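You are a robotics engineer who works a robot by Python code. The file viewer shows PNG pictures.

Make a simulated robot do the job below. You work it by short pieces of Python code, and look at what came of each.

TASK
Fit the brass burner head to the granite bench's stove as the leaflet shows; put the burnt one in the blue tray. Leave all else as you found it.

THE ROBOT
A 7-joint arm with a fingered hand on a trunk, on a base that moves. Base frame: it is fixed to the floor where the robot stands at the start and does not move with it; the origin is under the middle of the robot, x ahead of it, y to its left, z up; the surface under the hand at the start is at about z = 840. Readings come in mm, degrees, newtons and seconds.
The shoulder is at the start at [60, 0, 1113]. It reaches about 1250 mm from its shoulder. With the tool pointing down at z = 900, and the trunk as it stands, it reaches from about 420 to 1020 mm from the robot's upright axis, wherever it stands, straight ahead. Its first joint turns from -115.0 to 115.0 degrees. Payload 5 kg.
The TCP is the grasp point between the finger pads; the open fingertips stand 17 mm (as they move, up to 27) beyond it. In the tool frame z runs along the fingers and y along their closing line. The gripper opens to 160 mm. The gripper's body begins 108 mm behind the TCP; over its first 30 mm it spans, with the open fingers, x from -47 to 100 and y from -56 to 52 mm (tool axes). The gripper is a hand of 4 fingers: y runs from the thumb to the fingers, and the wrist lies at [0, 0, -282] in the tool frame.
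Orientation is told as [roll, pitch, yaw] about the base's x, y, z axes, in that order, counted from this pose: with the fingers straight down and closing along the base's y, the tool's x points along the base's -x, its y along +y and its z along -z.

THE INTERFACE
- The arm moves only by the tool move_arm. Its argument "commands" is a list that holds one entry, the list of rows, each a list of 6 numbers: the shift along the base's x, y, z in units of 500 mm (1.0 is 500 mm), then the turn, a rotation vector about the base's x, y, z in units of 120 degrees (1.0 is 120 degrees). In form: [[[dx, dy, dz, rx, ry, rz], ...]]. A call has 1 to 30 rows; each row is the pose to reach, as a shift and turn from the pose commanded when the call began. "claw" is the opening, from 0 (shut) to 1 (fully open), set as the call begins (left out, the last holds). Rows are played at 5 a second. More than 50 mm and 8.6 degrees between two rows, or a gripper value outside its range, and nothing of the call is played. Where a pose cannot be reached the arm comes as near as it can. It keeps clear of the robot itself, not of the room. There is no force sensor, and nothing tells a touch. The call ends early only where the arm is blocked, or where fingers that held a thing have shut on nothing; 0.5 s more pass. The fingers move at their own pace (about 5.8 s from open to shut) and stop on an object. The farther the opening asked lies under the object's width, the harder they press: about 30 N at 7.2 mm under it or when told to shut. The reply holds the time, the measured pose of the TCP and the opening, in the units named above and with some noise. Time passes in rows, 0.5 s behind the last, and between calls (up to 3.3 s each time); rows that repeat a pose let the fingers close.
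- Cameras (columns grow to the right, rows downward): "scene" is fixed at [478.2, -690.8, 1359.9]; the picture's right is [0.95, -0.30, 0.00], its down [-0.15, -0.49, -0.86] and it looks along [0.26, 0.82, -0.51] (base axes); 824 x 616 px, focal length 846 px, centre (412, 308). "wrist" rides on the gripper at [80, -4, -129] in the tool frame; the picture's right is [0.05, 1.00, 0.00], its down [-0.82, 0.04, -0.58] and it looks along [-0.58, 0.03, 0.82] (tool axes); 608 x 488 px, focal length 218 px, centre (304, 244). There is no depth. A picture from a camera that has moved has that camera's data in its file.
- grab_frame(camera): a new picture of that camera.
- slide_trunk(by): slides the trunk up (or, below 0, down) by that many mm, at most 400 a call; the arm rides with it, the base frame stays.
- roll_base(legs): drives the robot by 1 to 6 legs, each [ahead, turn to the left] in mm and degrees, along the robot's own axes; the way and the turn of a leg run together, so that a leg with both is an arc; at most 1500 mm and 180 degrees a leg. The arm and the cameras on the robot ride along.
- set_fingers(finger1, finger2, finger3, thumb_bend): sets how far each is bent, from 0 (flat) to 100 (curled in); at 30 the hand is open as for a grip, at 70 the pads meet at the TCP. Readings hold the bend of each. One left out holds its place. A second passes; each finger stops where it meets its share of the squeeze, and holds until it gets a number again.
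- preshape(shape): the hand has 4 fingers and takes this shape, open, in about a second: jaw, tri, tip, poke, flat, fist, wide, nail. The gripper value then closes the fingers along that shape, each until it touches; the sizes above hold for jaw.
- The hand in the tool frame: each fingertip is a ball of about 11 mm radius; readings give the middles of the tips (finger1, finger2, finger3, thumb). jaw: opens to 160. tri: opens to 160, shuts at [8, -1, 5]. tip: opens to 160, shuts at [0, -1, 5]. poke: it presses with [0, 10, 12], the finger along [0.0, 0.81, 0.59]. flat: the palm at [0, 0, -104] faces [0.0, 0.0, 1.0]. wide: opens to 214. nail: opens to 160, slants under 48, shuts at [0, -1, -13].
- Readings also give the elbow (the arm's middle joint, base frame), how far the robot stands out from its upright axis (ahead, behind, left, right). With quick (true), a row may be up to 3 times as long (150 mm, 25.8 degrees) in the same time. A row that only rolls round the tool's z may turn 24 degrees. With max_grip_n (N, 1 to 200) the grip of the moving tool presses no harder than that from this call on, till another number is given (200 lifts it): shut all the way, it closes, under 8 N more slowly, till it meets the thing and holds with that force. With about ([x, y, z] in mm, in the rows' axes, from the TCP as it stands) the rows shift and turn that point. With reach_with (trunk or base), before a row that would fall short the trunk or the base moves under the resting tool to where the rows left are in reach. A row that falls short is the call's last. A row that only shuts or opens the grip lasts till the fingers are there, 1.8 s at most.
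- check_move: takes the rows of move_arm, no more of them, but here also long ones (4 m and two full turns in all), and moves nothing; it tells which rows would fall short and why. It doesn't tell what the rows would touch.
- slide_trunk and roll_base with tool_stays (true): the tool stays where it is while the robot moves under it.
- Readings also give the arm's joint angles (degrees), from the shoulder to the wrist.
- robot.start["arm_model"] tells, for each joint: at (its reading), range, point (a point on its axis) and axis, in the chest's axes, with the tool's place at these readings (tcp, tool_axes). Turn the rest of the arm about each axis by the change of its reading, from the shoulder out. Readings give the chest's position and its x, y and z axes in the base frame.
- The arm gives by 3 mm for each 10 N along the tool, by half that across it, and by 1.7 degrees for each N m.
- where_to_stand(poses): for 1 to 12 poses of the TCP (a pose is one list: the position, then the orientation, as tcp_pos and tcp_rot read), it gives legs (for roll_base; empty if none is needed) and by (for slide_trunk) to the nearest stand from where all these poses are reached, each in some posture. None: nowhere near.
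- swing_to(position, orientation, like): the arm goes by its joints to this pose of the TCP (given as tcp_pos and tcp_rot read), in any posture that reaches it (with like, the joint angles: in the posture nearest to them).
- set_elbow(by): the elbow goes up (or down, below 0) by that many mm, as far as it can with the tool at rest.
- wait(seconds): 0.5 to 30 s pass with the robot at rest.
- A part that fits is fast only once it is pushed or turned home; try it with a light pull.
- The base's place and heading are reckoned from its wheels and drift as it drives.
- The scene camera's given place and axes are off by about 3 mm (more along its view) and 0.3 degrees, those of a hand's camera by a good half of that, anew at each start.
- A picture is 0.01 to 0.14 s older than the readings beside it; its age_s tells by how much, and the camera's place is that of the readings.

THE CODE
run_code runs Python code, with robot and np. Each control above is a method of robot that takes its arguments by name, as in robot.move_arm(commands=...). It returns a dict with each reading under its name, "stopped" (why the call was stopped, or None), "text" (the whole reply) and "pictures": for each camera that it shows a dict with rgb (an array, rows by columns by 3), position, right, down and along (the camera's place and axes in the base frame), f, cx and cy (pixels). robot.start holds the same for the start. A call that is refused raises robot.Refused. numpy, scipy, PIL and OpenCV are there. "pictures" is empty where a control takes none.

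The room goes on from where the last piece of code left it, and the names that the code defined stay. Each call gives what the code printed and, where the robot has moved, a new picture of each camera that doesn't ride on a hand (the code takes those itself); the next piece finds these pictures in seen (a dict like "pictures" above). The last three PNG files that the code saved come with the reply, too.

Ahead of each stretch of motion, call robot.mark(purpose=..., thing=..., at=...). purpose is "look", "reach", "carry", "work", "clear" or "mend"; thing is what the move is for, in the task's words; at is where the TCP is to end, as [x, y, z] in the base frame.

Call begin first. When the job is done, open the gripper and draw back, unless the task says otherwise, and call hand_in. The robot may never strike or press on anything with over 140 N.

Request:
begin()

```text
The code runs in /workdir/runs/start0.
time_s: 0.0
tcp_pos: [637.7, -30.2, 1077.2]
tcp_rot: [-0.1, 0.0, -0.1]
grip_width: 160.2
shape: jaw
bend: [30.0, 30.0, 30.0, 30.0]
fingertips: [[29.7, 90.9, 7.2], [-0.3, 90.0, 7.1], [-30.1, 89.9, 7.1], [-0.2, -92.4, 4.2]]
joint angles: [24.1, 16.7, 25.0, 109.1, -8.4, 56.0, -85.3]
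elbow: [232.3, -57.1, 1580.6]
trunk travel left (down, up): [-468.0, 522.0]
robot x, y, heading: [1.7, -2.6, -0.0]
stands out: [693.0, 310.0, 350.0, 350.0]
chest position: [1.4, 1.0, 1112.7]
chest axes: [[1.0, 0.0, -0.0001], [0.0, 1.0, 0.0], [0.0001, 0.0, 1.0]]
at 0 s; pictures: scene
```

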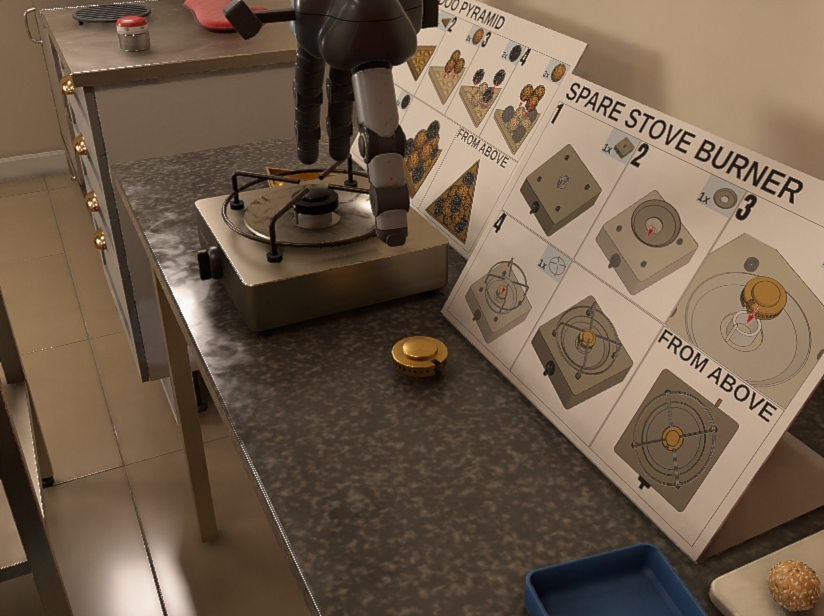

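```python
from PIL import Image
import cv2
print(robot.start.keys())
print(robot.start['arm_model'])
s=robot.grab_frame(camera='scene'); w=robot.grab_frame(camera='wrist')
S=s['pictures']['scene']; W=w['pictures']['wrist']
for k in W:
    if k!='rgb': print(k,W[k],S.get(k))
def crop(p,x0,y0,x1,y1,k,name):
    a=p['rgb'] if isinstance(p,dict) else p
    im=Image.fromarray(np.asarray(a).astype(np.uint8)).crop((x0,y0,x1,y1)).resize((int((x1-x0)*k),int((y1-y0)*k)),Image.BICUBIC); im.save(name)
crop(S,430,70,824,570,2.6,'a.png')
crop(S,180,130,470,400,4,'b.png')
crop(W,0,0,608,488,2,'c.png')
```

```text
dict_keys(['stopped', 'text', 'time_s', 'tcp_pos', 'tcp_rot', 'grip_width', 'shape', 'bend', 'fingertips', 'joint angles', 'elbow', 'trunk travel left (down, up)', 'robot x, y, heading', 'stands out', 'chest position', 'chest axes', 'pictures', 'arm_model'])
{'at': [24.08, 16.69, 25.05, 109.11, -8.38, 55.98, -85.26], 'range': [[-112.0, 112.0], [-18.0, 155.0], [-147.0, 147.0], [2.0, 147.0], [-164.0, 164.0], [-115.0, 115.0], [-172.0, 172.0]], 'point': [[59.9, 0.0, -99.9], [59.9, 0.0, 0.1], [99.2, -17.6, 143.5], [232.5, -57.2, 467.0], [378.6, -51.3, 419.9], [637.5, -29.6, 244.7], [637.5, -29.6, 174.7]], 'axis': [[0.0001, 0.0, -1.0], [0.408, 0.913, 0.0001], [0.2622, -0.1172, 0.9579], [-0.0007, 0.9926, 0.1216], [0.826, 0.0691, -0.5594], [-0.0828, 0.9966, 0.0009], [0.0001, 0.0009, -1.0]], 'slides': [False, False, False, False, False, False, False], 'tcp': [637.5, -29.4, -37.1], 'tool_axes': [[-1.0, -0.0002, -0.0001], [-0.0002, 1.0, 0.0009], [0.0001, 0.0009, -1.0]]}
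position [ 558.4  -34.1 1206. ] [ 478.2 -690.8 1359.9]
right [-0.0532  0.9986  0.0013] [ 0.9546 -0.298   0.    ]
down [0.8159 0.0427 0.5766] [-0.1534 -0.4915 -0.8573]
along [ 0.5757  0.0318 -0.817 ] [ 0.2555  0.8183 -0.5149]
f 218.3 846.2
cx 304.0 412.0
cy 244.0 308.0
age_s 0.033 0.032
at 0 s; pictures: a.png, b.png, c.png
```

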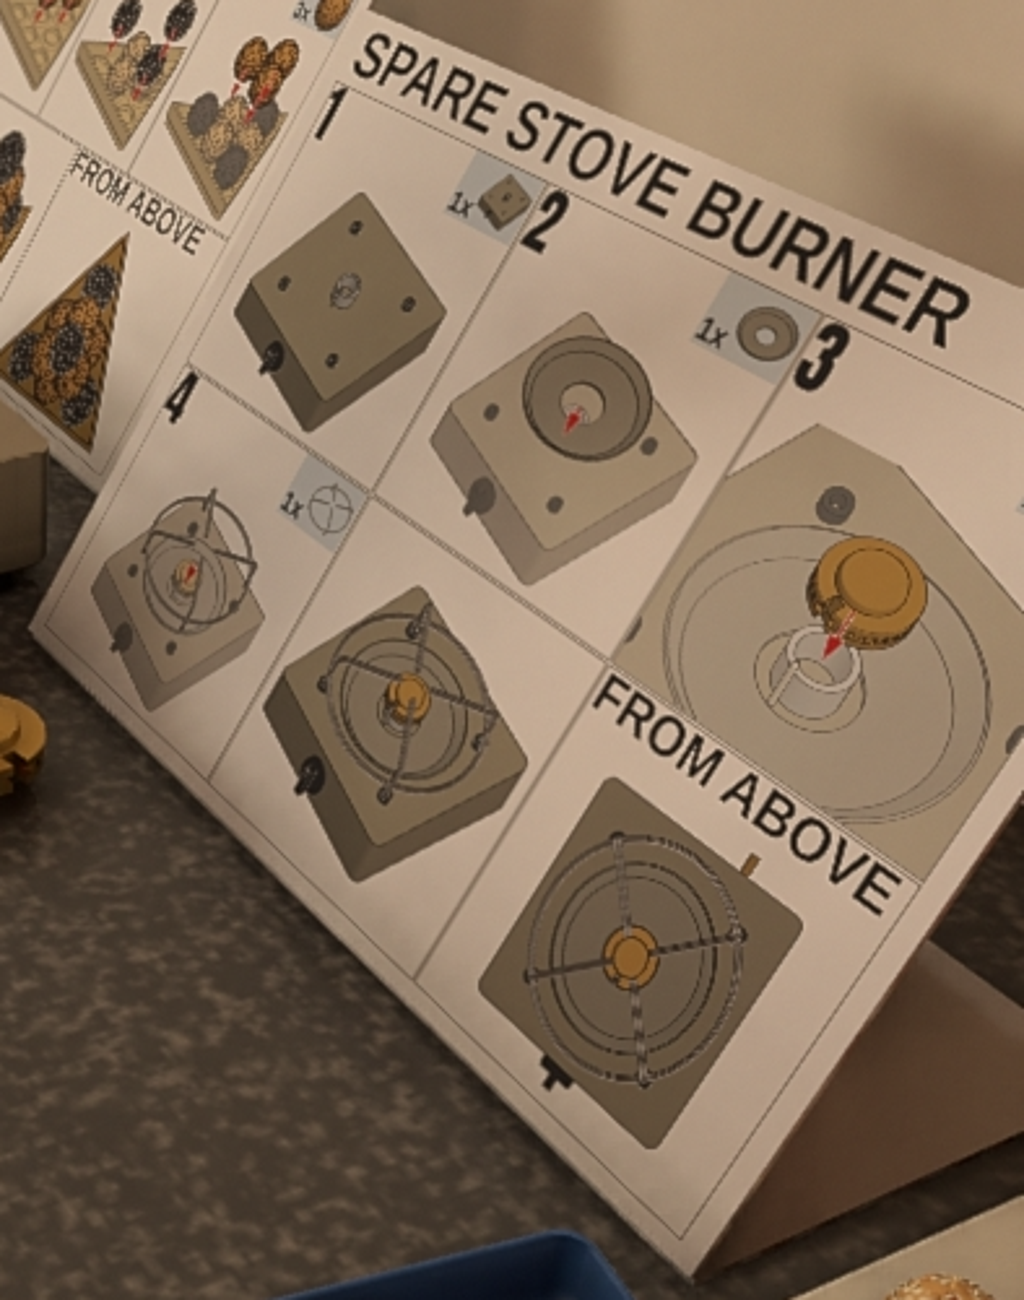

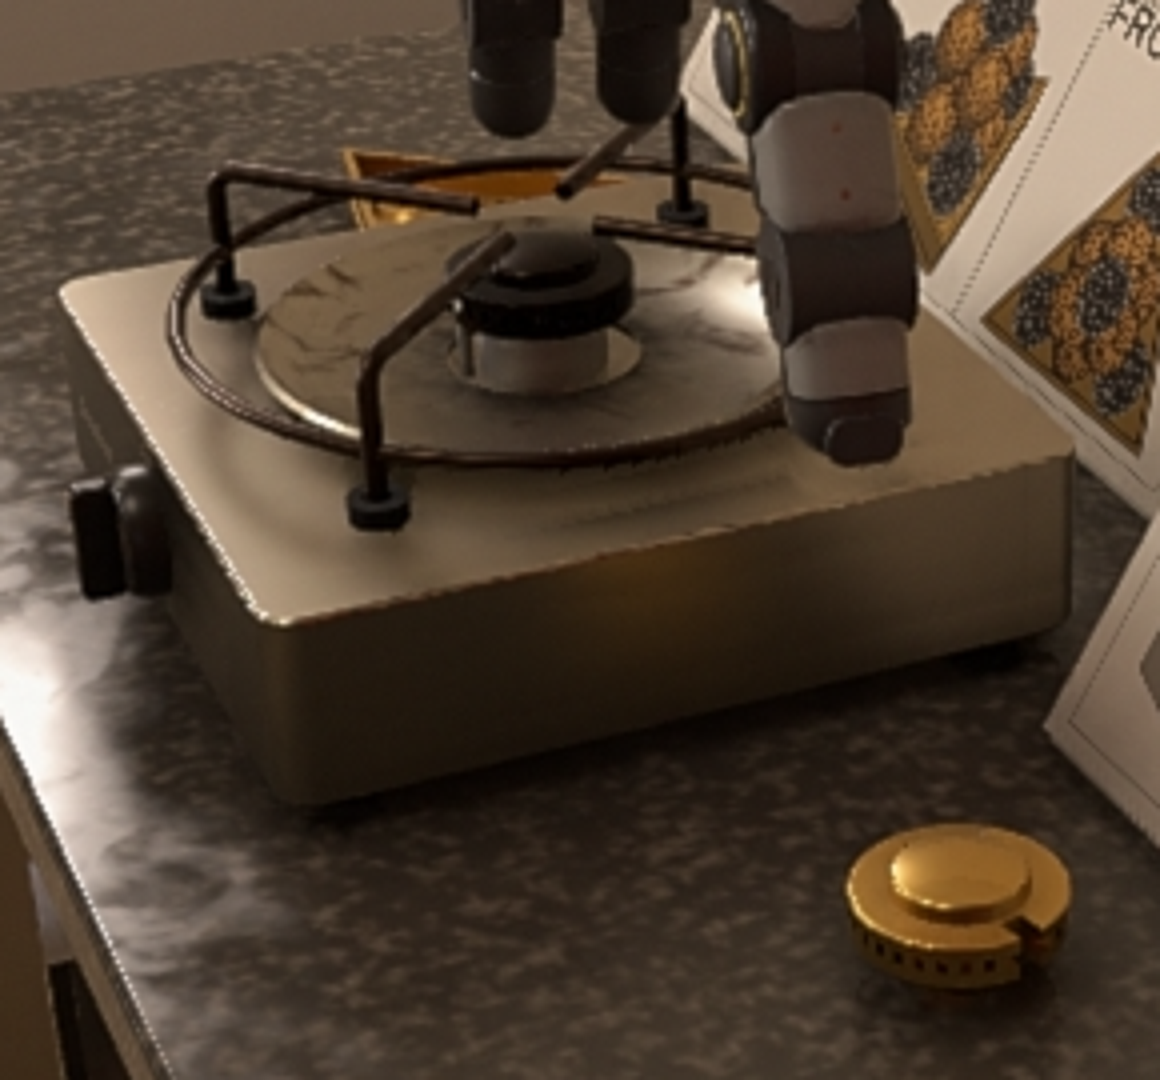

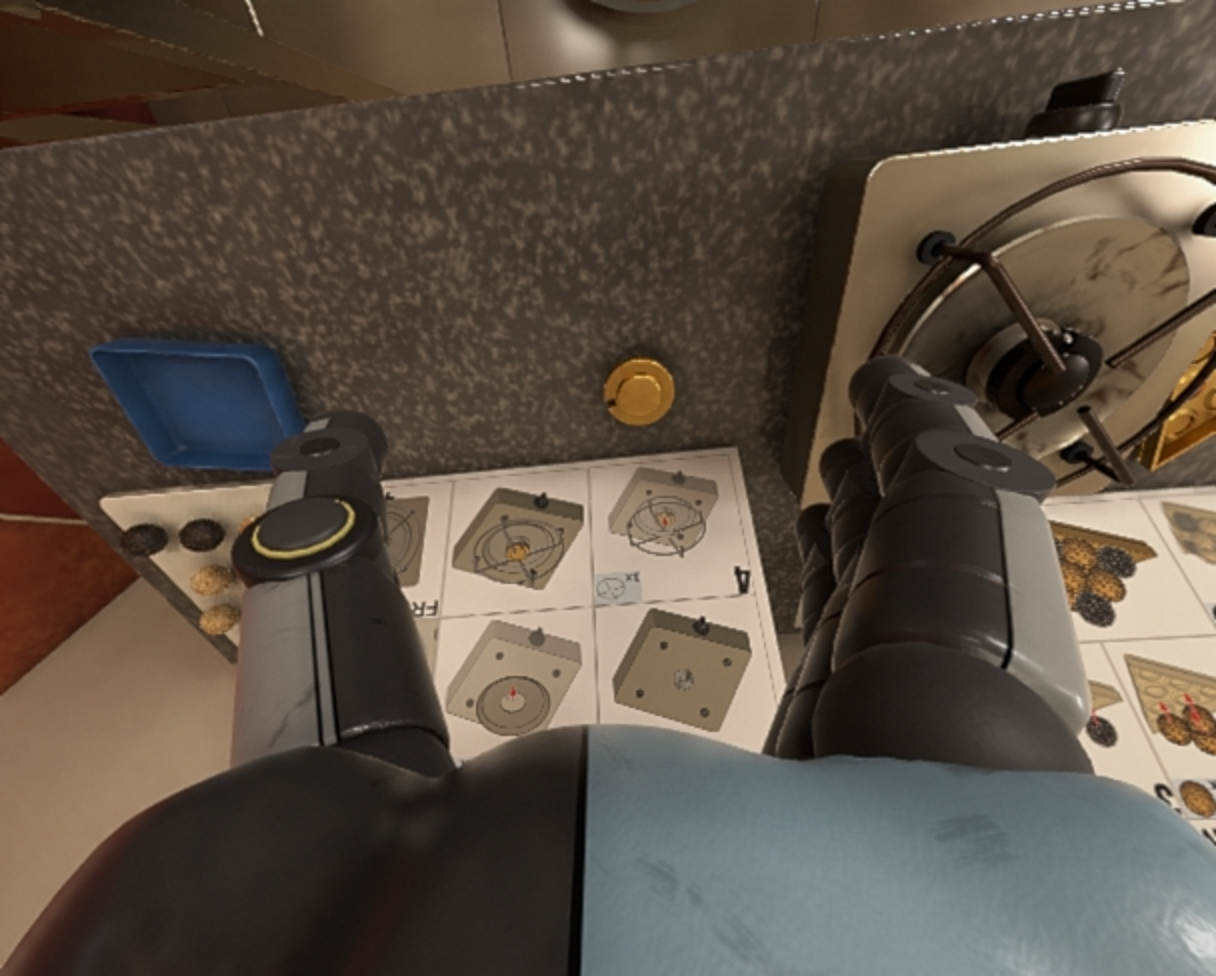

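```python
def avg(cam,n=8):
    ps=[robot.grab_frame(camera=cam)['pictures'][cam] for i in range(n)]
    p=dict(ps[0]); p['rgb']=np.mean([np.asarray(q['rgb'],float) for q in ps],0)
    for k in ['position','right','down','along']: p[k]=np.mean([q[k] for q in ps],0)
    return p
S0=avg('scene'); W0=avg('wrist')
from PIL import ImageDraw
def crop(p,x0,y0,x1,y1,k,name,gam=1.0,pts=None,lines=None,grid=10):
    a=np.asarray(p['rgb'] if isinstance(p,dict) else p,float)
    a=255*(np.clip(a,0,255)/255)**gam
    im=Image.fromarray(a.astype(np.uint8)).crop((x0,y0,x1,y1)).resize((int((x1-x0)*k),int((y1-y0)*k)),Image.BICUBIC)
    d=ImageDraw.Draw(im)
    if grid:
        for x in range((x0//grid+1)*grid,x1,grid):
            d.line([((x-x0)*k,0),((x-x0)*k,8)],fill=(0,255,255)); d.text(((x-x0)*k+2,8),str(x),fill=(0,255,255))
        for y in range((y0//grid+1)*grid,y1,grid):
            d.line([(0,(y-y0)*k),(8,(y-y0)*k)],fill=(0,255,255)); d.text((10,(y-y0)*k-5),str(y),fill=(0,255,255))
    if pts is not None:
        for u,v in pts:
            X=(u-x0)*k;Y=(v-y0)*k
            d.ellipse([X-1.5,Y-1.5,X+1.5,Y+1.5],fill=(0,255,0))
    if lines is not None:
        for L in lines:
            d.line([((u-x0)*k,(v-y0)*k) for u,v in L],fill=(0,255,0),width=1)
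    im.save(name)
def ray(p,u,v):
    d=np.array(p['along'])+np.array(p['right'])*(u-p['cx'])/p['f']+np.array(p['down'])*(v-p['cy'])/p['f']
    return np.array(p['position'],float),d/np.linalg.norm(d)
def onz(p,u,v,z):
    o,d=ray(p,u,v); return o+d*(z-o[2])/d[2]
def proj(p,X):
    X=np.asarray(X,float)-np.array(p['position']); z=X@np.array(p['along'])
    return np.stack([p['cx']+p['f']*(X@np.array(p['right']))/z,p['cy']+p['f']*(X@np.array(p['down']))/z],-1)
def tri(*obs):
    A=np.zeros((3,3));b=np.zeros(3)
    for p,u,v in obs:
        o,d=ray(p,u,v);M=np.eye(3)-np.outer(d,d);A+=M;b+=M@o
    X=np.linalg.solve(A,b)
    return X.round(1),[ (proj(p,X)-[u,v]).round(1) for p,u,v in obs]
crop(S0,210,145,390,275,7,'a.png',0.7)
crop(W0,420,60,608,260,6,'b.png',0.7)
crop(S0,380,325,460,390,12,'c.png',0.7)
print(robot.grab_frame(camera='wrist')['text'])
```

```text
taken
at 0 s; pictures: a.png, b.png, c.png
```

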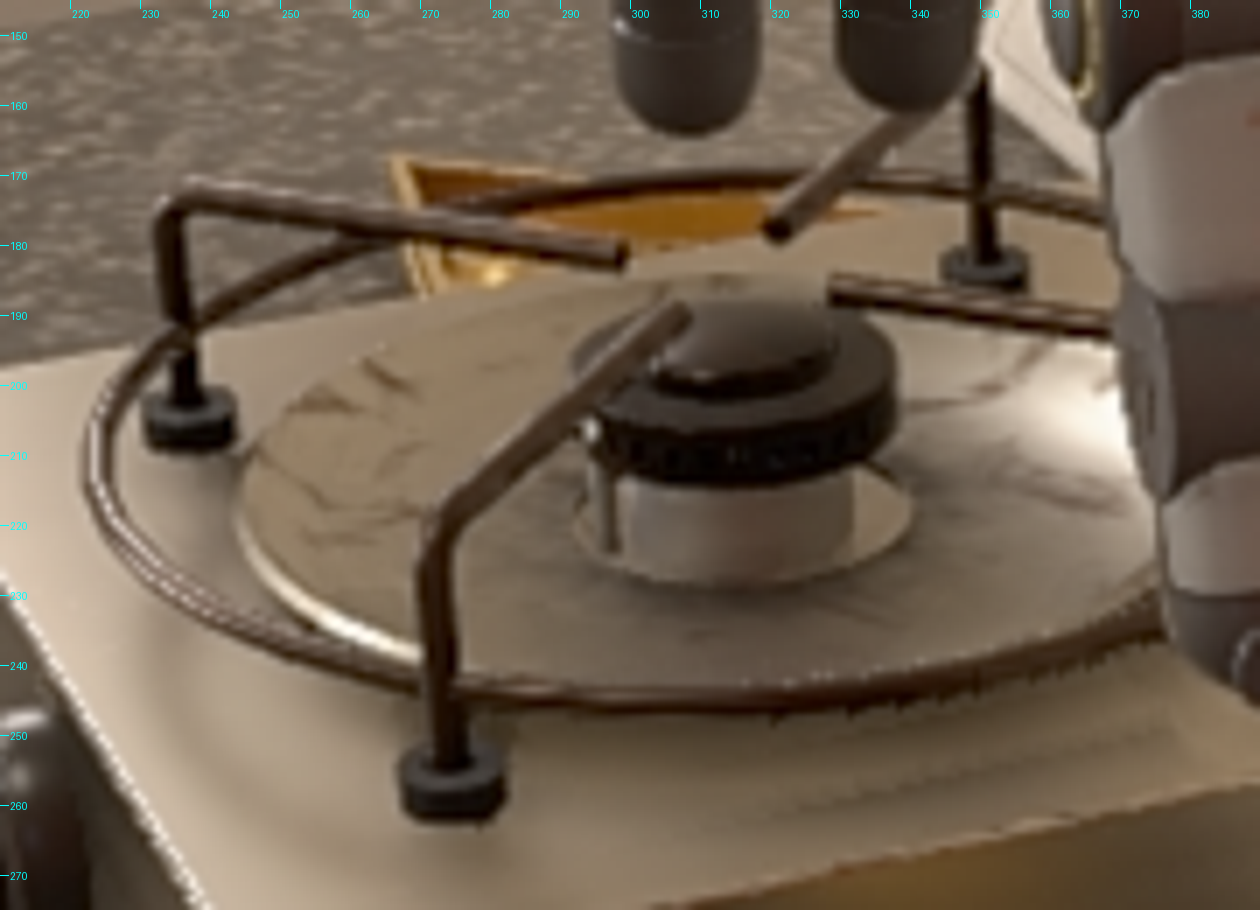

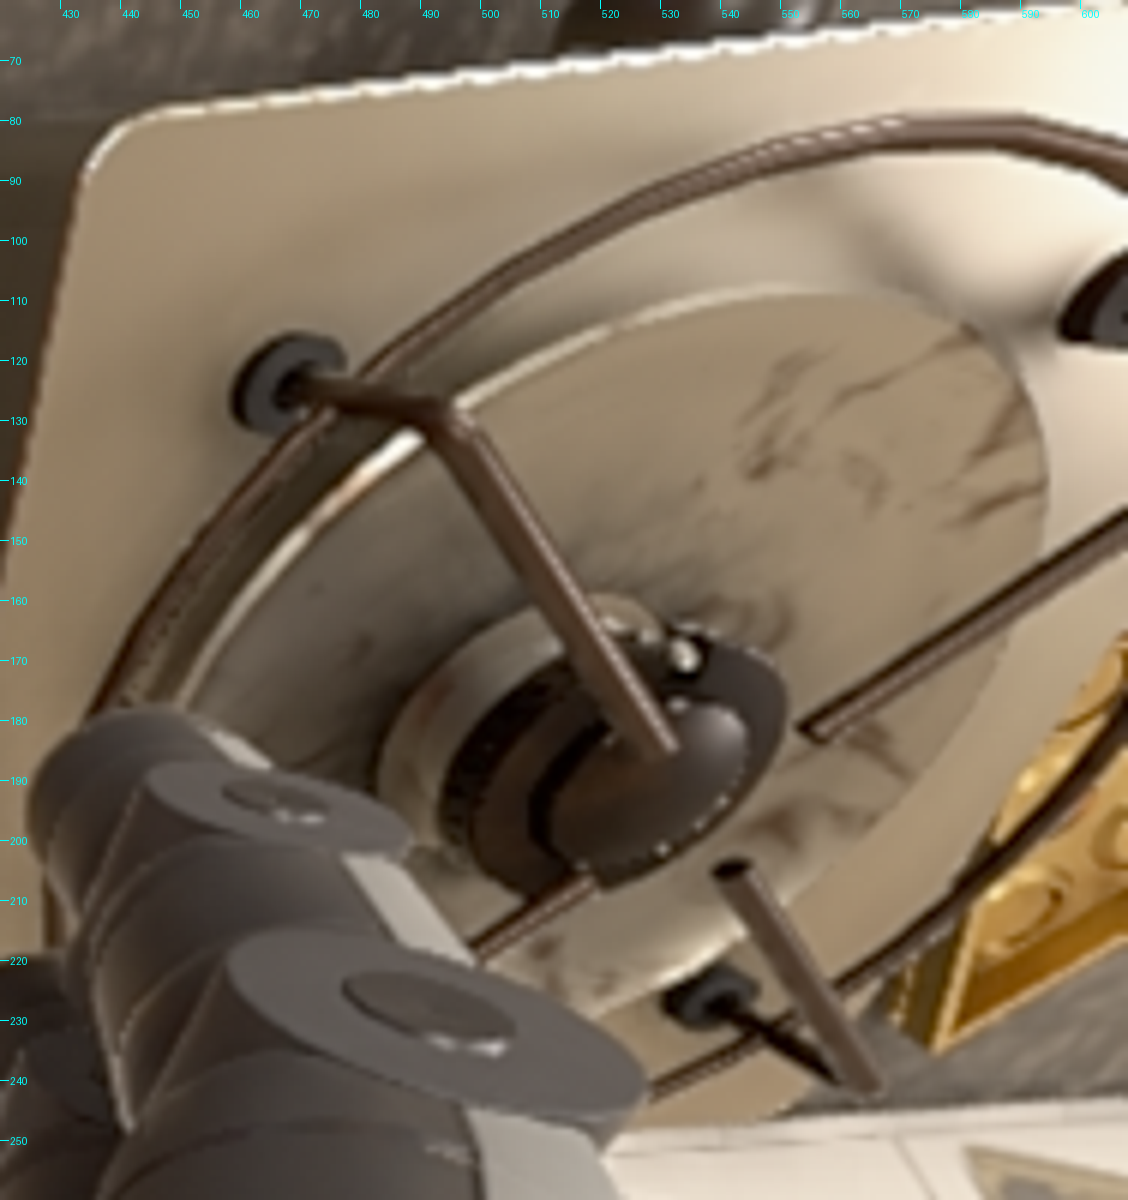

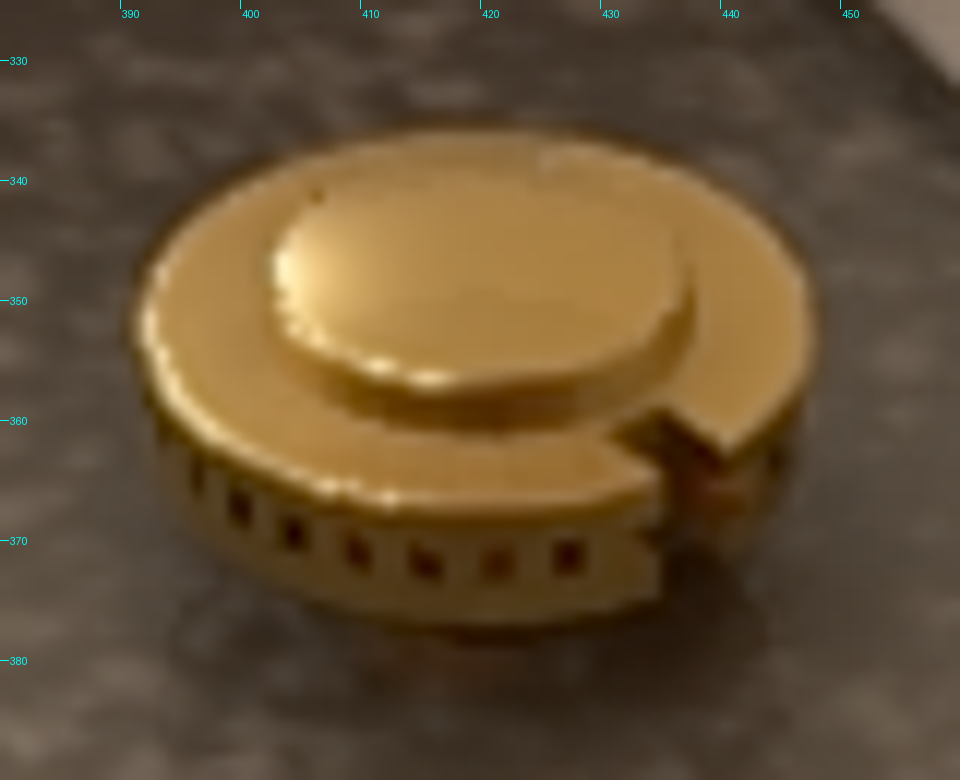

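```python
def sa(x,y): return (S0,210+x/7,145+y/7)
def wb(x,y): return (W0,420+x/6,60+y/6)
P={}
for n,a,b in [('tipA(near -x,-y)',sa(680,313),wb(660,745)),('tipB(-x,+y)',sa(622,256),wb(812,731)),('tipC(+x,+y)',sa(777,229),wb(731,869)),('tipD',sa(833,289),wb(594,884)),
 ('sockA top',sa(452,765),wb(293,381)),('sockC top',sa(986,261),wb(716,993)),('kneeA',sa(437,527),wb(445,412)),('pin',sa(592,428),wb(686,655)),('dome',sa(738,338),wb(648,785)),
 ('stovecorner',(S0,249,286),(W0,437,82))]:
    P[n]=tri(a,b)[0];print(n,*tri(a,b))
crop(W0,290,168,350,222,16,'a.png',0.7)
crop(W0,30,150,200,260,6,'b.png',0.7)
crop(S0,500,510,824,616,3.5,'c.png',0.7,grid=20)
```

```text
tipA(near -x,-y) [633.  223.  968.8] [array([-1.7,  0.5]), array([-1.,  2.])]
tipB(-x,+y) [628.3 248.1 969.8] [array([-1.5,  0.4]), array([-1. ,  1.7])]
tipC(+x,+y) [656.3 253.6 968.8] [array([-1.4,  0.7]), array([-0.6,  1.6])]
tipD [661.6 231.5 966.1] [array([-1.1,  0.6]), array([-0.4,  1.2])]
sockA top [580.5 153.1 927.2] [array([-1.1,  0.1]), array([-0.6,  1.2])]
sockC top [707.5 324.  927.4] [array([-2.5,  1.5]), array([-0.6,  2.6])]
kneeA [580.9 151.3 969.4] [array([-1.6,  0.1]), array([-1.2,  2. ])]
pin [622.1 247.8 939.3] [array([-0.5,  0.1]), array([-0.3,  0.5])]
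dome [645.5 240.9 955.2] [array([-1.9,  0.7]), array([-0.9,  2. ])]
stovecorner [545.  106.5 918. ] [array([-1., -0.]), array([-0.6,  1.2])]
at 0 s; pictures: a.png, b.png, c.png
```

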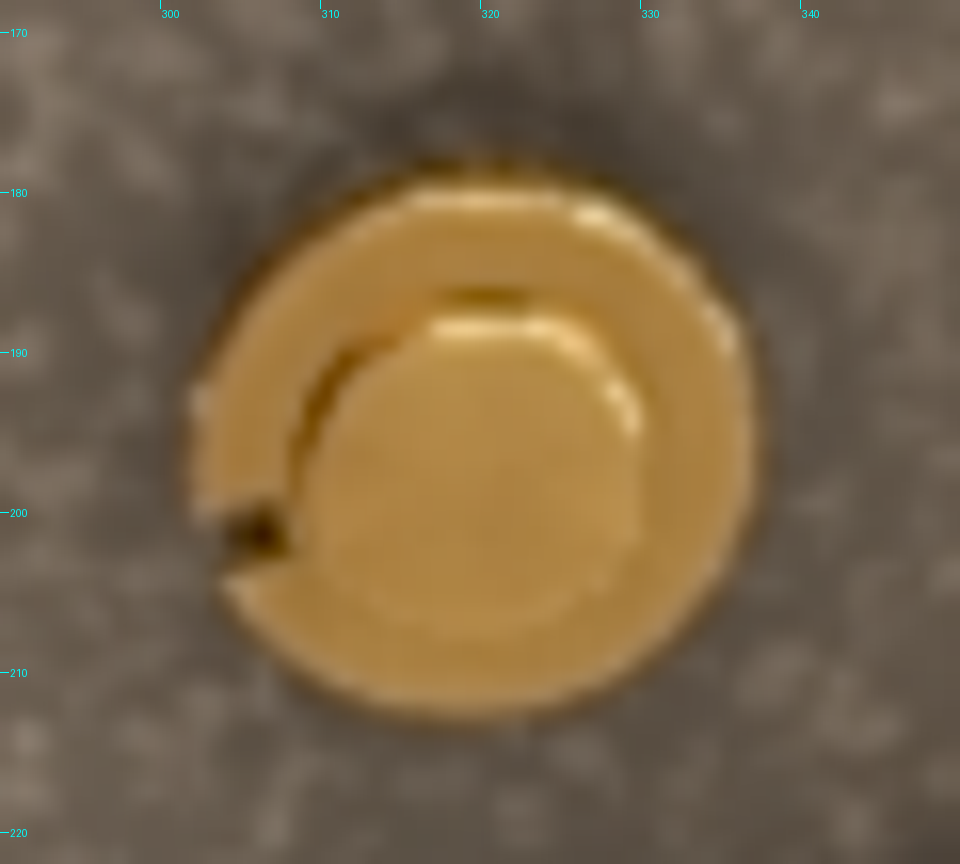

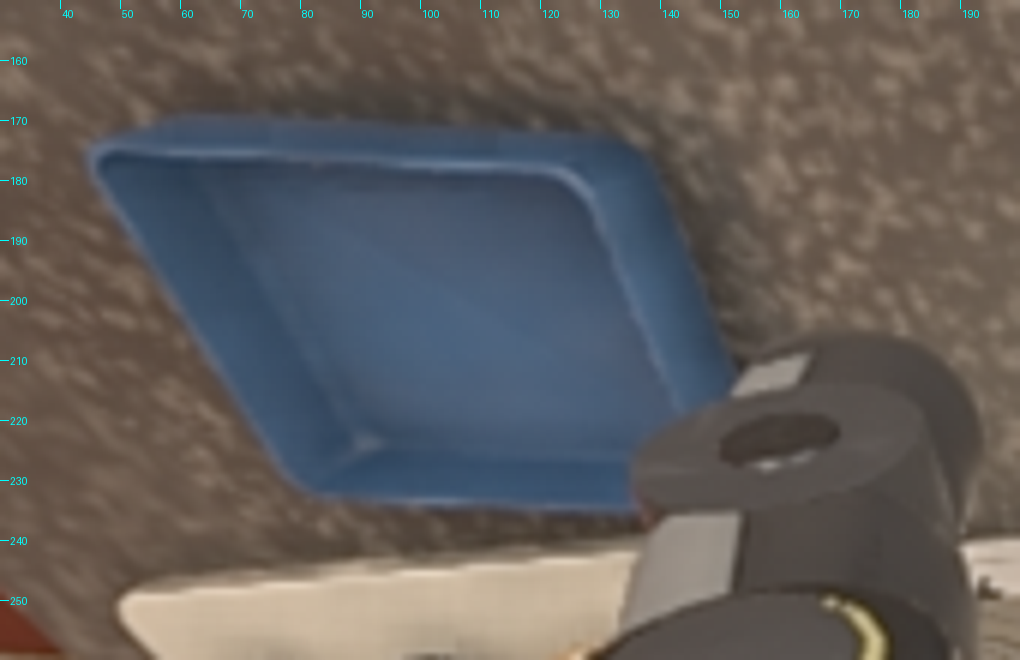

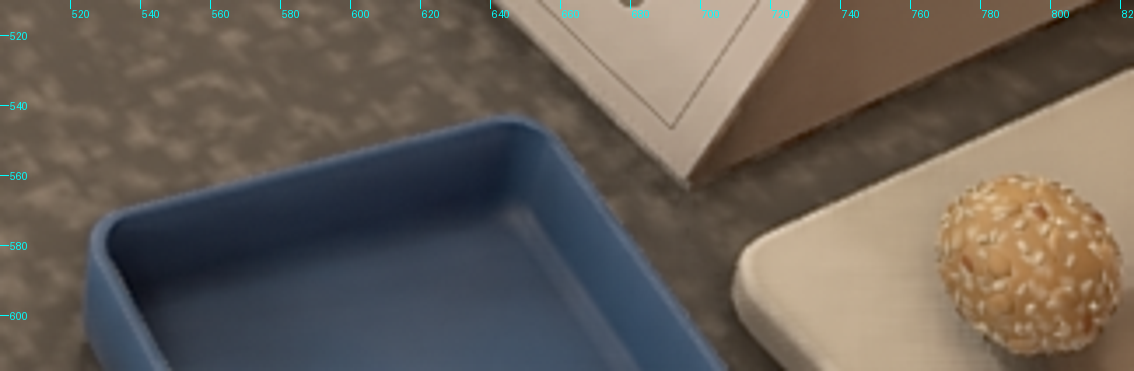

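```python
print('brass',tri((S0,380+478/12,325+322/12),(W0,290+474/16,168+453/16)))
print('notch in',tri((S0,380+638/12,325+420/12),(W0,290+290/16,168+530/16)))
print('notch o1',tri((S0,380+660/12,325+476/12),(W0,290+198/16,168+520/16)))
print('notch o2',tri((S0,380+730/12,325+450/12),(W0,290+222/16,168+586/16)))
print('tray corner',tri((S0,500+103/3.5,510+222/3.5),(W0,30+578/6,150+183/6)))
print('leaflet corner',tri((S0,441.5,311),(W0,368.5,224)))
for n,u,v in [('c1',45,175),('c2',126.5,180),('c3',80,232)]: print(n,onz(W0,u,v,868))
print('tray far',onz(S0,652,545,868))
print('leaflet corners',onz(S0,441.5,311,840),onz(S0,696.5,562.5,840))
for u,v in [(0,76),(150,57),(300,36),(450,17),(580,1)]: print('edge',onz(W0,u,v,840))
for u,v in [(320,614),(230,420),(150,250),(113,165)]: print('edgeS',onz(S0,u,v,840))
def ortho(p,z,x0,x1,y0,y1,k,gam=0.7):
    xs=np.arange(x1,x0,-1/k);ys=np.arange(y1,y0,-1/k)
    X,Y=np.meshgrid(xs,ys,indexing='ij')
    uv=proj(p,np.stack([X,Y,np.full_like(X,z)],-1)).astype(np.float32)-0.5
    im=cv2.remap(np.asarray(p['rgb'],np.float32),uv[...,0],uv[...,1],cv2.INTER_CUBIC)
    return (255*(np.clip(im,0,255)/255)**gam).astype(np.uint8)
def orthosave(p,z,x0,x1,y0,y1,k,name,grid=50,gam=0.7,circ=(),pts=()):
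    im=Image.fromarray(ortho(p,z,x0,x1,y0,y1,k,gam));d=ImageDraw.Draw(im)
    for x in range(int(x0//grid+1)*grid,int(x1),grid):
        d.text((0,(x1-x)*k),str(x),fill=(0,255,255))
        for y in range(int(y0//grid+1)*grid,int(y1),grid):
            d.text(((y1-y)*k,0),str(y),fill=(0,255,255))
            a,b=(y1-y)*k,(x1-x)*k; d.line([a-3,b,a+3,b],fill=(0,255,255));d.line([a,b-3,a,b+3],fill=(0,255,255))
    for x,y,r in circ:
        a,b=(y1-y)*k,(x1-x)*k; d.ellipse([a-r*k,b-r*k,a+r*k,b+r*k],outline=(0,255,0))
    for x,y in pts:
        a,b=(y1-y)*k,(x1-x)*k; d.ellipse([a-2,b-2,a+2,b+2],fill=(255,0,0))
    if name: im.save(name)
    return im
orthosave(W0,840,380,950,-550,550,1.2,'a.png')
orthosave(S0,840,380,950,-550,550,1.2,'b.png')
```

```text
brass (array([ 7.004e+02, -7.000e-01,  8.707e+02]), [array([-1.6,  0.9]), array([-0.1,  1.2])])
notch in (array([709.3, -18.9, 870.8]), [array([-1.2,  0.7]), array([-0. ,  0.9])])
notch o1 (array([708.1, -28.4, 871.7]), [array([-1.1,  0.6]), array([-0. ,  0.8])])
notch o2 (array([715.5, -25.5, 871. ]), [array([-0.9,  0.6]), array([-0. ,  0.7])])
tray corner (array([ 688.8, -303.3,  871.9]), [array([-1.1,  0.6]), array([0.1, 0.6])])
leaflet corner (array([758.2,  97.7, 852.3]), [array([-1.5,  1.1]), array([-0.1,  1.1])])
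c1 [ 687.05225291 -428.05639776  868.        ]
c2 [ 688.43474723 -305.52734413  868.        ]
c3 [ 791.18989866 -429.83305174  868.        ]
tray far [ 793.06502366 -302.41607371  868.        ]
leaflet corners [767.52627665 118.42044041 840.        ] [ 834.99301778 -307.10904359  840.        ]
edge [ 564.74344439 -437.53587111  840.        ]
edge [ 534.49397613 -231.97591383  840.        ]
edge [504.63408318 -41.38107718 840.        ]
edge [478.69679537 135.30437775 840.        ]
edge [457.98884177 279.05864436 840.        ]
edgeS [ 538.85667257 -266.66584101  840.        ]
edgeS [502.92371839 -14.54898091 840.        ]
edgeS [444.52115682 385.44627351 840.        ]
edgeS [399.68710756 723.59462015 840.        ]
at 0 s; pictures: a.png, b.png
```

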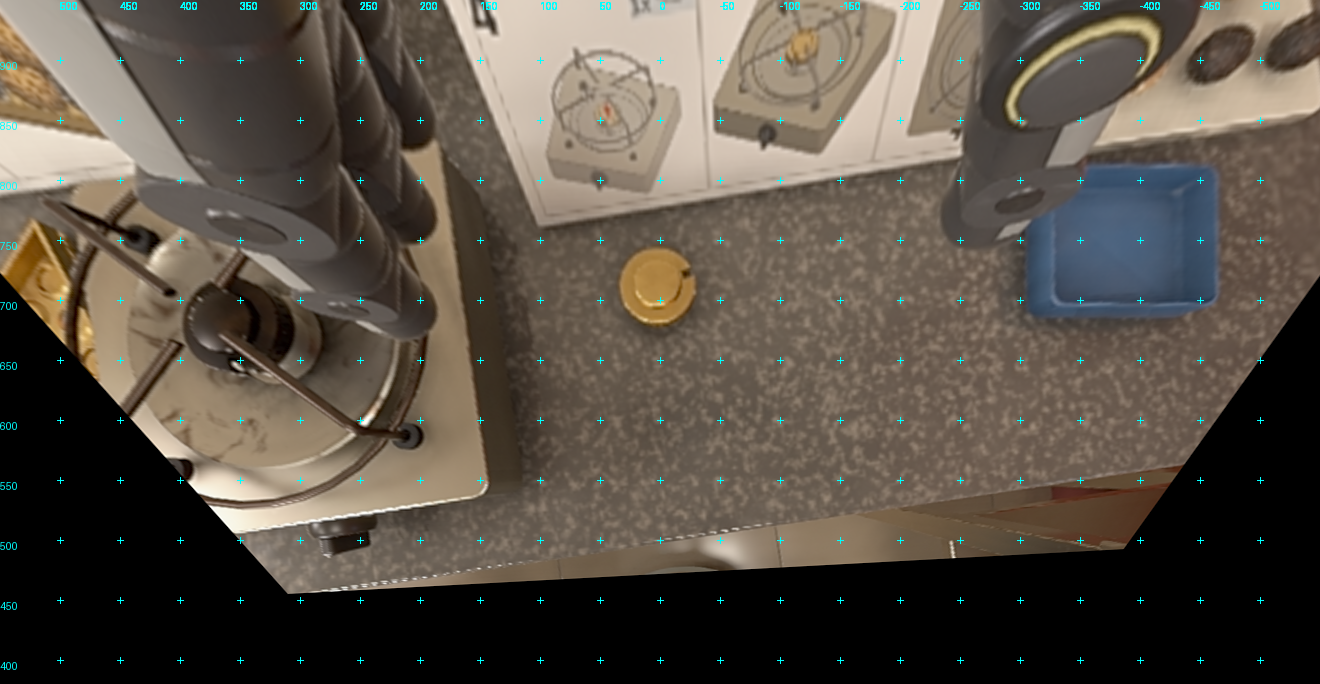

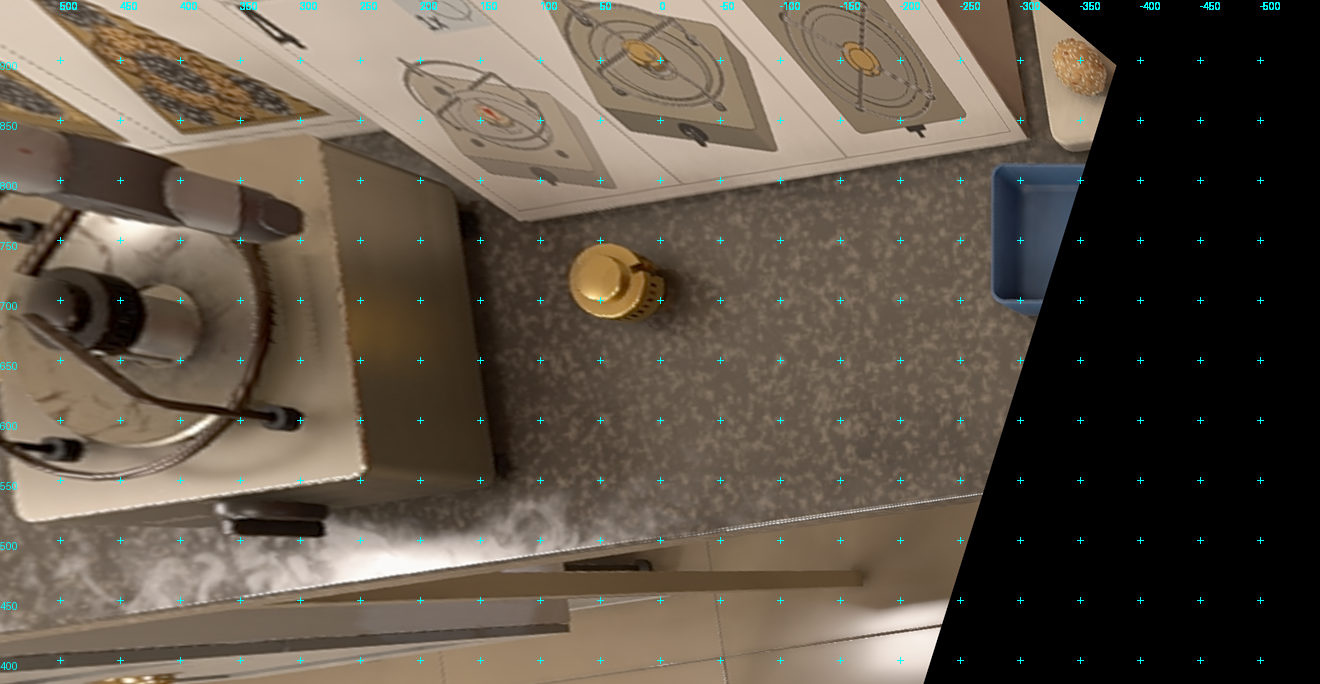

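```python
from scipy.ndimage import gaussian_filter as gf
def texmatch(pa,pb,z,cells,half=22,sr=22,k=1.0,thr=0.5):
    out=[]
    for x,y in cells:
        A=ortho(pa,z,x-half,x+half,y-half,y+half,k).mean(2).astype(np.float32)
        B=ortho(pb,z,x-half-sr,x+half+sr,y-half-sr,y+half+sr,k).mean(2).astype(np.float32)
        A=gf(A,1*k)-gf(A,6*k);B=gf(B,1*k)-gf(B,6*k)
        r=cv2.matchTemplate(B,A,cv2.TM_CCOEFF_NORMED);i,j=np.unravel_index(r.argmax(),r.shape)
        if r.max()<thr or i in(0,r.shape[0]-1) or j in(0,r.shape[1]-1): continue
        di=0.5*(r[i-1,j]-r[i+1,j])/(r[i-1,j]-2*r[i,j]+r[i+1,j]);dj=0.5*(r[i,j-1]-r[i,j+1])/(r[i,j-1]-2*r[i,j]+r[i,j+1])
        dx=sr-(i+di)/k;dy=sr-(j+dj)/k
        out.append((proj(pa,[x,y,z]),proj(pb,[x+dx,y+dy,z]),r.max(),(x,y,dx,dy)))
    return out
cells=[(x,y) for x in range(560,790,40) for y in range(-260,90,40) if x>500-0.15*y+28 and x<780-0.15*y-30 and np.hypot(x-710,y-20)>70]
M0=texmatch(W0,S0,846,cells)
for a,b,r,c in M0: print(np.round(c,1),round(r,2),*tri((W0,*a),(S0,*b)))
crop(S0,285,110,420,255,7,'a.png',0.6)
```

```text
[ 5.6e+02 -1.8e+02 -2.0e-01 -2.2e+00] 0.97 [ 560.1 -180.6  844.4] [array([0., 0.]), array([-0.,  0.])]
[ 5.6e+02 -1.4e+02  1.0e-01 -1.5e+00] 0.96 [ 560.1 -140.3  844.9] [array([0. , 0.1]), array([-0.1,  0.1])]
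[ 5.6e+02 -1.0e+02  3.0e-01 -5.0e-01] 0.94 [ 560.2 -100.1  845.6] [array([0. , 0.2]), array([-0.2,  0.1])]
[ 5.6e+02 -6.0e+01  6.0e-01  3.0e-01] 0.95 [560.3 -60.  846.2] [array([-0. ,  0.3]), array([-0.3,  0.1])]
[560.  -20.    0.9   1. ] 0.93 [560.4 -20.1 846.8] [array([-0. ,  0.3]), array([-0.4,  0.1])]
[560.   20.    0.9   1.9] 0.93 [560.3  19.8 847.5] [array([-0.1,  0.3]), array([-0.3,  0.1])]
[560.   60.    1.3   2.5] 0.94 [560.5  59.4 848.2] [array([-0.1,  0.4]), array([-0.4,  0.1])]
[ 6.0e+02 -2.6e+02  1.0e-01 -3.7e+00] 0.83 [ 600.5 -261.7  843.4] [array([0. , 0.2]), array([-0.3,  0.1])]
[ 6.0e+02 -2.2e+02  2.0e-01 -3.3e+00] 0.96 [ 600.5 -221.2  843.7] [array([0. , 0.2]), array([-0.2,  0.1])]
[ 6.0e+02 -1.8e+02  5.0e-01 -2.4e+00] 0.94 [ 600.5 -180.8  844.3] [array([0. , 0.3]), array([-0.4,  0.1])]
[ 600.  -140.     0.7   -1.6] 0.96 [ 600.6 -140.4  844.8] [array([0. , 0.3]), array([-0.4,  0.2])]
[ 600.  -100.     0.9   -0.7] 0.96 [ 600.5 -100.1  845.4] [array([-0. ,  0.4]), array([-0.5,  0.2])]
[600.  -60.    1.1  -0. ] 0.98 [600.6 -60.  845.9] [array([-0. ,  0.4]), array([-0.5,  0.2])]
[600.  -20.    1.4   0.8] 0.94 [600.6 -20.1 846.6] [array([-0.1,  0.5]), array([-0.6,  0.2])]
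[600.   20.    1.6   1.7] 0.94 [600.6  19.8 847.3] [array([-0.1,  0.6]), array([-0.7,  0.2])]
[600.   60.    1.8   2.3] 0.97 [600.6  59.5 847.9] [array([-0.1,  0.6]), array([-0.7,  0.2])]
[ 6.4e+02 -2.6e+02  6.0e-01 -4.4e+00] 0.94 [ 641.1 -262.   843. ] [array([0. , 0.3]), array([-0.4,  0.2])]
[ 640.  -220.     0.8   -3.5] 0.96 [ 641.1 -221.4  843.5] [array([0. , 0.4]), array([-0.6,  0.3])]
[ 640.  -180.     1.    -2.8] 0.97 [ 641.  -180.9  844. ] [array([0. , 0.4]), array([-0.6,  0.3])]
[ 640.  -140.     1.2   -1.8] 0.97 [ 641.  -140.5  844.6] [array([0. , 0.5]), array([-0.7,  0.3])]
[ 640.  -100.     1.4   -1. ] 0.96 [ 640.9 -100.2  845.1] [array([-0. ,  0.5]), array([-0.7,  0.3])]
[ 6.4e+02 -6.0e+01  1.8e+00 -3.0e-01] 0.95 [641.  -60.1 845.6] [array([-0. ,  0.6]), array([-0.8,  0.3])]
[ 6.4e+02 -2.0e+01  1.9e+00  6.0e-01] 0.95 [640.9 -20.  846.3] [array([-0.1,  0.6]), array([-0.8,  0.3])]
[640.   60.    2.3   2.2] 0.95 [640.7  59.6 847.5] [array([-0.1,  0.7]), array([-0.9,  0.3])]
[ 680.  -260.     1.2   -4.8] 0.84 [ 681.8 -262.2  842.7] [array([0. , 0.4]), array([-0.7,  0.4])]
[ 680.  -220.     1.4   -3.9] 0.96 [ 681.7 -221.6  843.2] [array([0. , 0.5]), array([-0.8,  0.4])]
[ 680.  -180.     1.6   -2.9] 0.97 [ 681.6 -181.   843.8] [array([0. , 0.5]), array([-0.8,  0.4])]
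[ 680.  -140.     1.9   -2.1] 0.97 [ 681.6 -140.6  844.3] [array([0. , 0.6]), array([-0.9,  0.5])]
[ 680.  -100.     2.    -1.4] 0.96 [ 681.5 -100.3  844.7] [array([-0. ,  0.6]), array([-0.9,  0.5])]
[ 6.8e+02 -6.0e+01  2.3e+00 -4.0e-01] 0.94 [681.4 -60.1 845.3] [array([-0. ,  0.7]), array([-1. ,  0.5])]
[ 720.  -260.     1.8   -5.2] 0.68 [ 722.6 -262.5  842.4] [array([0. , 0.5]), array([-0.9,  0.6])]
[ 720.  -220.     1.9   -4.1] 0.97 [ 722.4 -221.8  843. ] [array([0. , 0.5]), array([-0.9,  0.6])]
[ 720.  -180.     2.2   -3.3] 0.97 [ 722.3 -181.2  843.5] [array([0. , 0.6]), array([-1. ,  0.6])]
[ 720.  -140.     2.4   -2.4] 0.95 [ 722.1 -140.8  843.9] [array([0. , 0.6]), array([-1. ,  0.6])]
[ 720.  -100.     2.6   -1.6] 0.95 [ 722.1 -100.4  844.4] [array([-0. ,  0.7]), array([-1.1,  0.7])]
[ 7.2e+02 -6.0e+01  2.8e+00 -7.0e-01] 0.94 [721.9 -60.1 844.9] [array([-0. ,  0.7]), array([-1.1,  0.7])]
[ 760.  -220.     2.9   -4.5] 0.52 [ 763.3 -222.1  842.6] [array([0. , 0.7]), array([-1.2,  0.9])]
[ 760.  -180.     2.8   -3.5] 0.95 [ 763.  -181.4  843.2] [array([0. , 0.7]), array([-1.1,  0.8])]
[ 760.  -140.     3.1   -2.6] 0.95 [ 762.8 -140.9  843.6] [array([-0. ,  0.7]), array([-1.2,  0.8])]
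[ 760.  -100.     3.2   -1.9] 0.95 [ 762.7 -100.5  844. ] [array([-0. ,  0.7]), array([-1.2,  0.8])]
at 0 s; pictures: a.png
```

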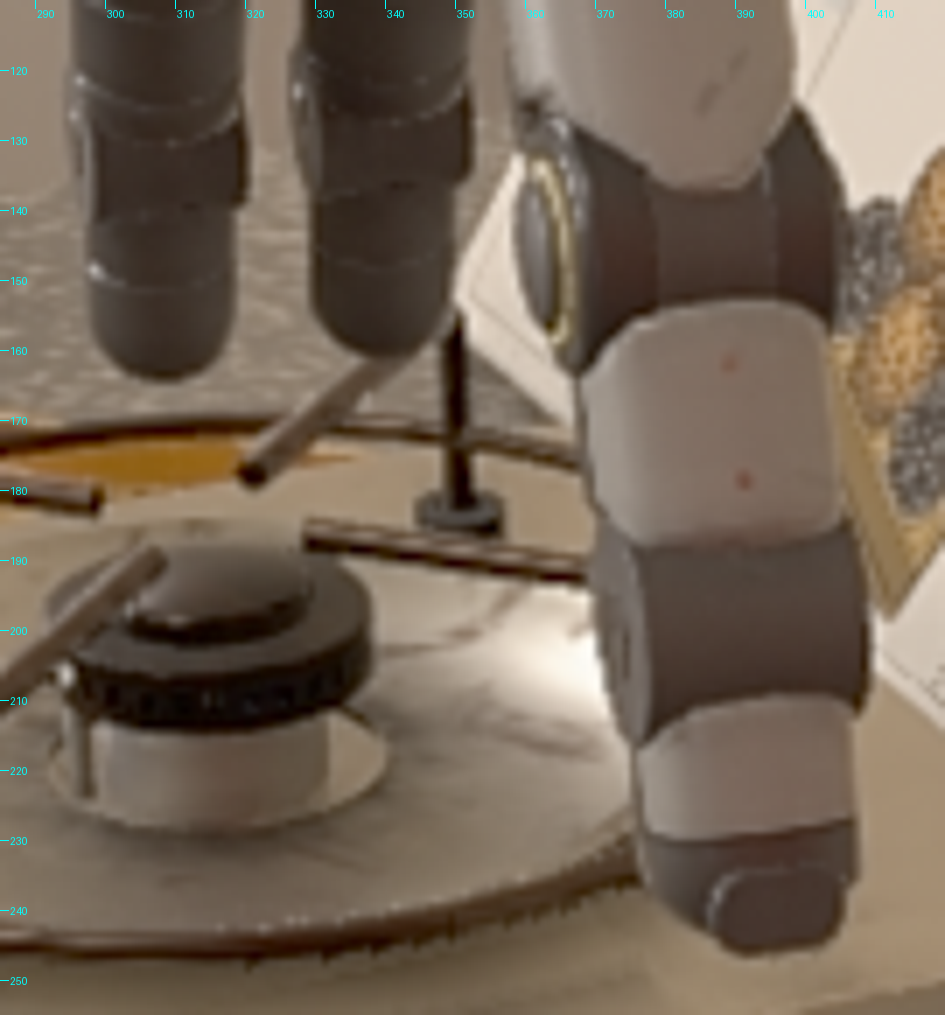

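```python
np.set_printoptions(suppress=True,linewidth=160)
from scipy.spatial.transform import Rotation as Rot
from scipy.optimize import least_squares
R0=np.diag([-1.,1,-1])
def Rtool(rpy): return Rot.from_euler('xyz',rpy,degrees=True).as_matrix()@R0
st=robot.start
def tips(r): return np.array(r['tcp_pos'])+np.array(r['fingertips'])@Rtool(r['tcp_rot']).T
print(proj(S0,tips(st)), proj(W0,tips(st)))
def corr(p,c):
    q=dict(p);A=np.array([p['right'],p['down'],p['along']],float).T
    U,_,Vt=np.linalg.svd(A);A=U@Vt
    q['position']=np.array(p['position'])+A@c[:3]
    B=A@Rot.from_rotvec(np.radians(c[3:6])).as_matrix()
    q['right'],q['down'],q['along']=B.T
    if len(c)>6: q['f']=p['f']*(1+c[6]/100)
    return q
pairs=[(sa(622,256),wb(812,731)),(sa(777,229),wb(731,869)),(sa(452,765),wb(293,381)),(sa(437,527),wb(445,412)),((S0,380+478/12,325+322/12),(W0,290+474/16,168+453/16))]
def tri2(*obs):
    A=np.zeros((3,3));b=np.zeros(3)
    for p,u,v in obs:
        o,d=ray(p,u,v);M=np.eye(3)-np.outer(d,d);A+=M;b+=M@o
    X=np.linalg.solve(A,b)
    return X,np.concatenate([proj(p,X)-[u,v] for p,u,v in obs])
def res(x,fs=0.01,show=False):
    s=corr(S0,x[:7]);w=corr(W0,x[7:14]);z=x[14]
    r=[x[:3]/[3,3,5],x[3:6]/0.3,[x[6]/fs],x[7:10]/1.8,x[10:13]/0.2,[x[13]/fs]]
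    m=np.concatenate([proj(s,onz(w,*a,z))-b for a,b,q,c in M0 if q>0.9])
    t=(proj(s,tips(st)[:2])-np.array([[285+162/7,110+308/7],[285+381/7,110+287/7]])).ravel()
    pr=np.concatenate([tri2((s,*a[1:]),(w,*b[1:]))[1] for a,b in pairs])
    if show: print(m.std(),t.round(1),pr.round(1))
    return np.concatenate(r+[m/0.25,t/0.7,pr/0.5])
for fs in (0.01,1):
    o=least_squares(res,np.r_[np.zeros(14),843],args=(fs,));print(o.x.round(2),o.cost);res(o.x,fs,True)
    print(np.sqrt(np.diag(np.linalg.inv(o.jac.T@o.jac))).round(2))
```

```text
[[306.00476431 158.76878239]
 [337.3292296  155.59618423]
 [367.71529982 152.31518621]
 [389.94896156 232.98593453]] [[444.35935951 192.27328479]
 [425.8410454  231.22368801]
 [411.90915978 262.40342526]
 [170.21825667 221.44524541]]
[  0.05   1.39   2.37  -0.16  -0.12  -0.23  -0.     0.39   0.63  -1.36   0.11  -0.22  -0.04  -0.   842.71] 7.669714685692345
0.055434537620714486 [-0.1 -0.   0.  -0.1] [-0.   0.  -0.   0.   0.2 -0.1  0.1 -0.2 -0.3  0.  -0.1  0.3 -0.7  0.  -0.5  0.9 -0.4  0.2 -0.   0.3]
[1.85 1.18 4.34 0.06 0.12 0.08 0.01 1.74 0.78 0.92 0.09 0.11 0.12 0.01 2.35]
[  0.18   2.66   1.16  -0.12  -0.13  -0.17  -0.26  -0.11   0.8    0.34   0.13  -0.14   0.03  -0.87 841.56] 5.2727321696196885
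0.0410062810672859 [0.1 0.1 0.1 0. ] [ 0.1 -0.   0.  -0.1  0.2 -0.1  0.1 -0.3 -0.2  0.  -0.1  0.2 -0.5  0.  -0.4  0.6 -0.3  0.2 -0.   0.2]
[1.86 1.74 4.55 0.07 0.12 0.09 0.58 1.76 0.79 1.28 0.1  0.14 0.13 0.39 3.01]
at 0 s; pictures: none, as the robot has not moved
```

```python
o=least_squares(res,np.r_[np.zeros(14),843],args=(0.01,));CS=o.x[:7].copy();CW=o.x[7:14].copy();ZB=o.x[14]
s0=corr(S0,CS);w0=corr(W0,CW)
for n,a,b in [('tipA',sa(680,313),wb(660,745)),('tipB',sa(622,256),wb(812,731)),('tipC',sa(777,229),wb(731,869)),('tipD',sa(833,289),wb(594,884)),
 ('sockA',sa(452,765),wb(293,381)),('sockC',sa(986,261),wb(716,993)),('kneeA',sa(437,527),wb(445,412)),('pin',sa(592,428),wb(686,655)),('dome',sa(738,338),wb(648,785)),
 ('ringA',sa(443,690),wb(340,395)),('ringC',sa(982,190),wb(765,1030)),
 ('stovecorner',(S0,249,286),(W0,437,82)),('brass',(S0,380+478/12,325+322/12),(W0,290+474/16,168+453/16)),
 ('notch in',(S0,380+638/12,325+420/12),(W0,290+290/16,168+530/16)),('no1',(S0,380+660/12,325+476/12),(W0,290+198/16,168+520/16)),('no2',(S0,380+730/12,325+450/12),(W0,290+222/16,168+586/16)),
 ('tray',(S0,500+103/3.5,510+222/3.5),(W0,30+578/6,150+183/6))]:
    P[n],e=tri((s0,*a[1:]),(w0,*b[1:]));print(n,P[n],e)
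print('sockB',onz(s0,*sa(188,400)[1:],P['sockA'][2]),'kneeB',onz(s0,*sa(170,200)[1:],P['kneeA'][2]))
def circle(c,r,z,n=72):
    t=np.linspace(0,2*np.pi,n+1);return np.c_[c[0]+r*np.cos(t),c[1]+r*np.sin(t),np.full(n+1,z)]
```

```text
tipA [633.5 231.6 960.3] [array([-0.3,  0.1]), array([-0.1,  0.3])]
tipB [629.  258.6 960.4] [array([-0.,  0.]), array([-0.,  0.])]
tipC [657.1 262.  960.8] [array([ 0.2, -0.1]), array([ 0.1, -0.2])]
tipD [662.1 238.2 958.9] [array([ 0.5, -0.2]), array([ 0.2, -0.5])]
sockA [579.8 158.1 919.5] [array([-0.3,  0. ]), array([-0.1,  0.3])]
sockC [708.  330.3 920.5] [array([-0.9,  0.5]), array([-0.2,  0.9])]
kneeA [580.3 157.8 961.3] [array([-0.7,  0. ]), array([-0.5,  0.9])]
pin [622.4 256.9 930.1] [array([ 0.8, -0.2]), array([ 0.5, -0.9])]
dome [646.1 249.  946.9] [array([-0.4,  0.1]), array([-0.2,  0.4])]
ringA [580.1 159.6 932.1] [array([ 0.2, -0. ]), array([ 0.1, -0.2])]
ringC [708.5 329.5 935.6] [array([-0.2,  0.1]), array([-0. ,  0.2])]
stovecorner [543.6 109.8 911.1] [array([-0.6, -0. ]), array([-0.3,  0.7])]
brass [699.8  -1.4 867.6] [array([-0.4,  0.2]), array([-0. ,  0.3])]
notch in [708.6 -19.8 868.1] [array([ 0.1, -0. ]), array([ 0., -0.])]
no1 [707.4 -29.5 869.1] [array([ 0.1, -0.1]), array([ 0. , -0.1])]
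no2 [714.8 -26.6 868.4] [array([ 0.3, -0.2]), array([ 0. , -0.2])]
tray [ 687.5 -305.7  872.3] [array([-0.3,  0.2]), array([0. , 0.2])]
sockB [557.50952399 313.14185188 919.5       ] kneeB [557.62904245 304.32941291 961.3       ]
at 0 s; pictures: none, as the robot has not moved
```

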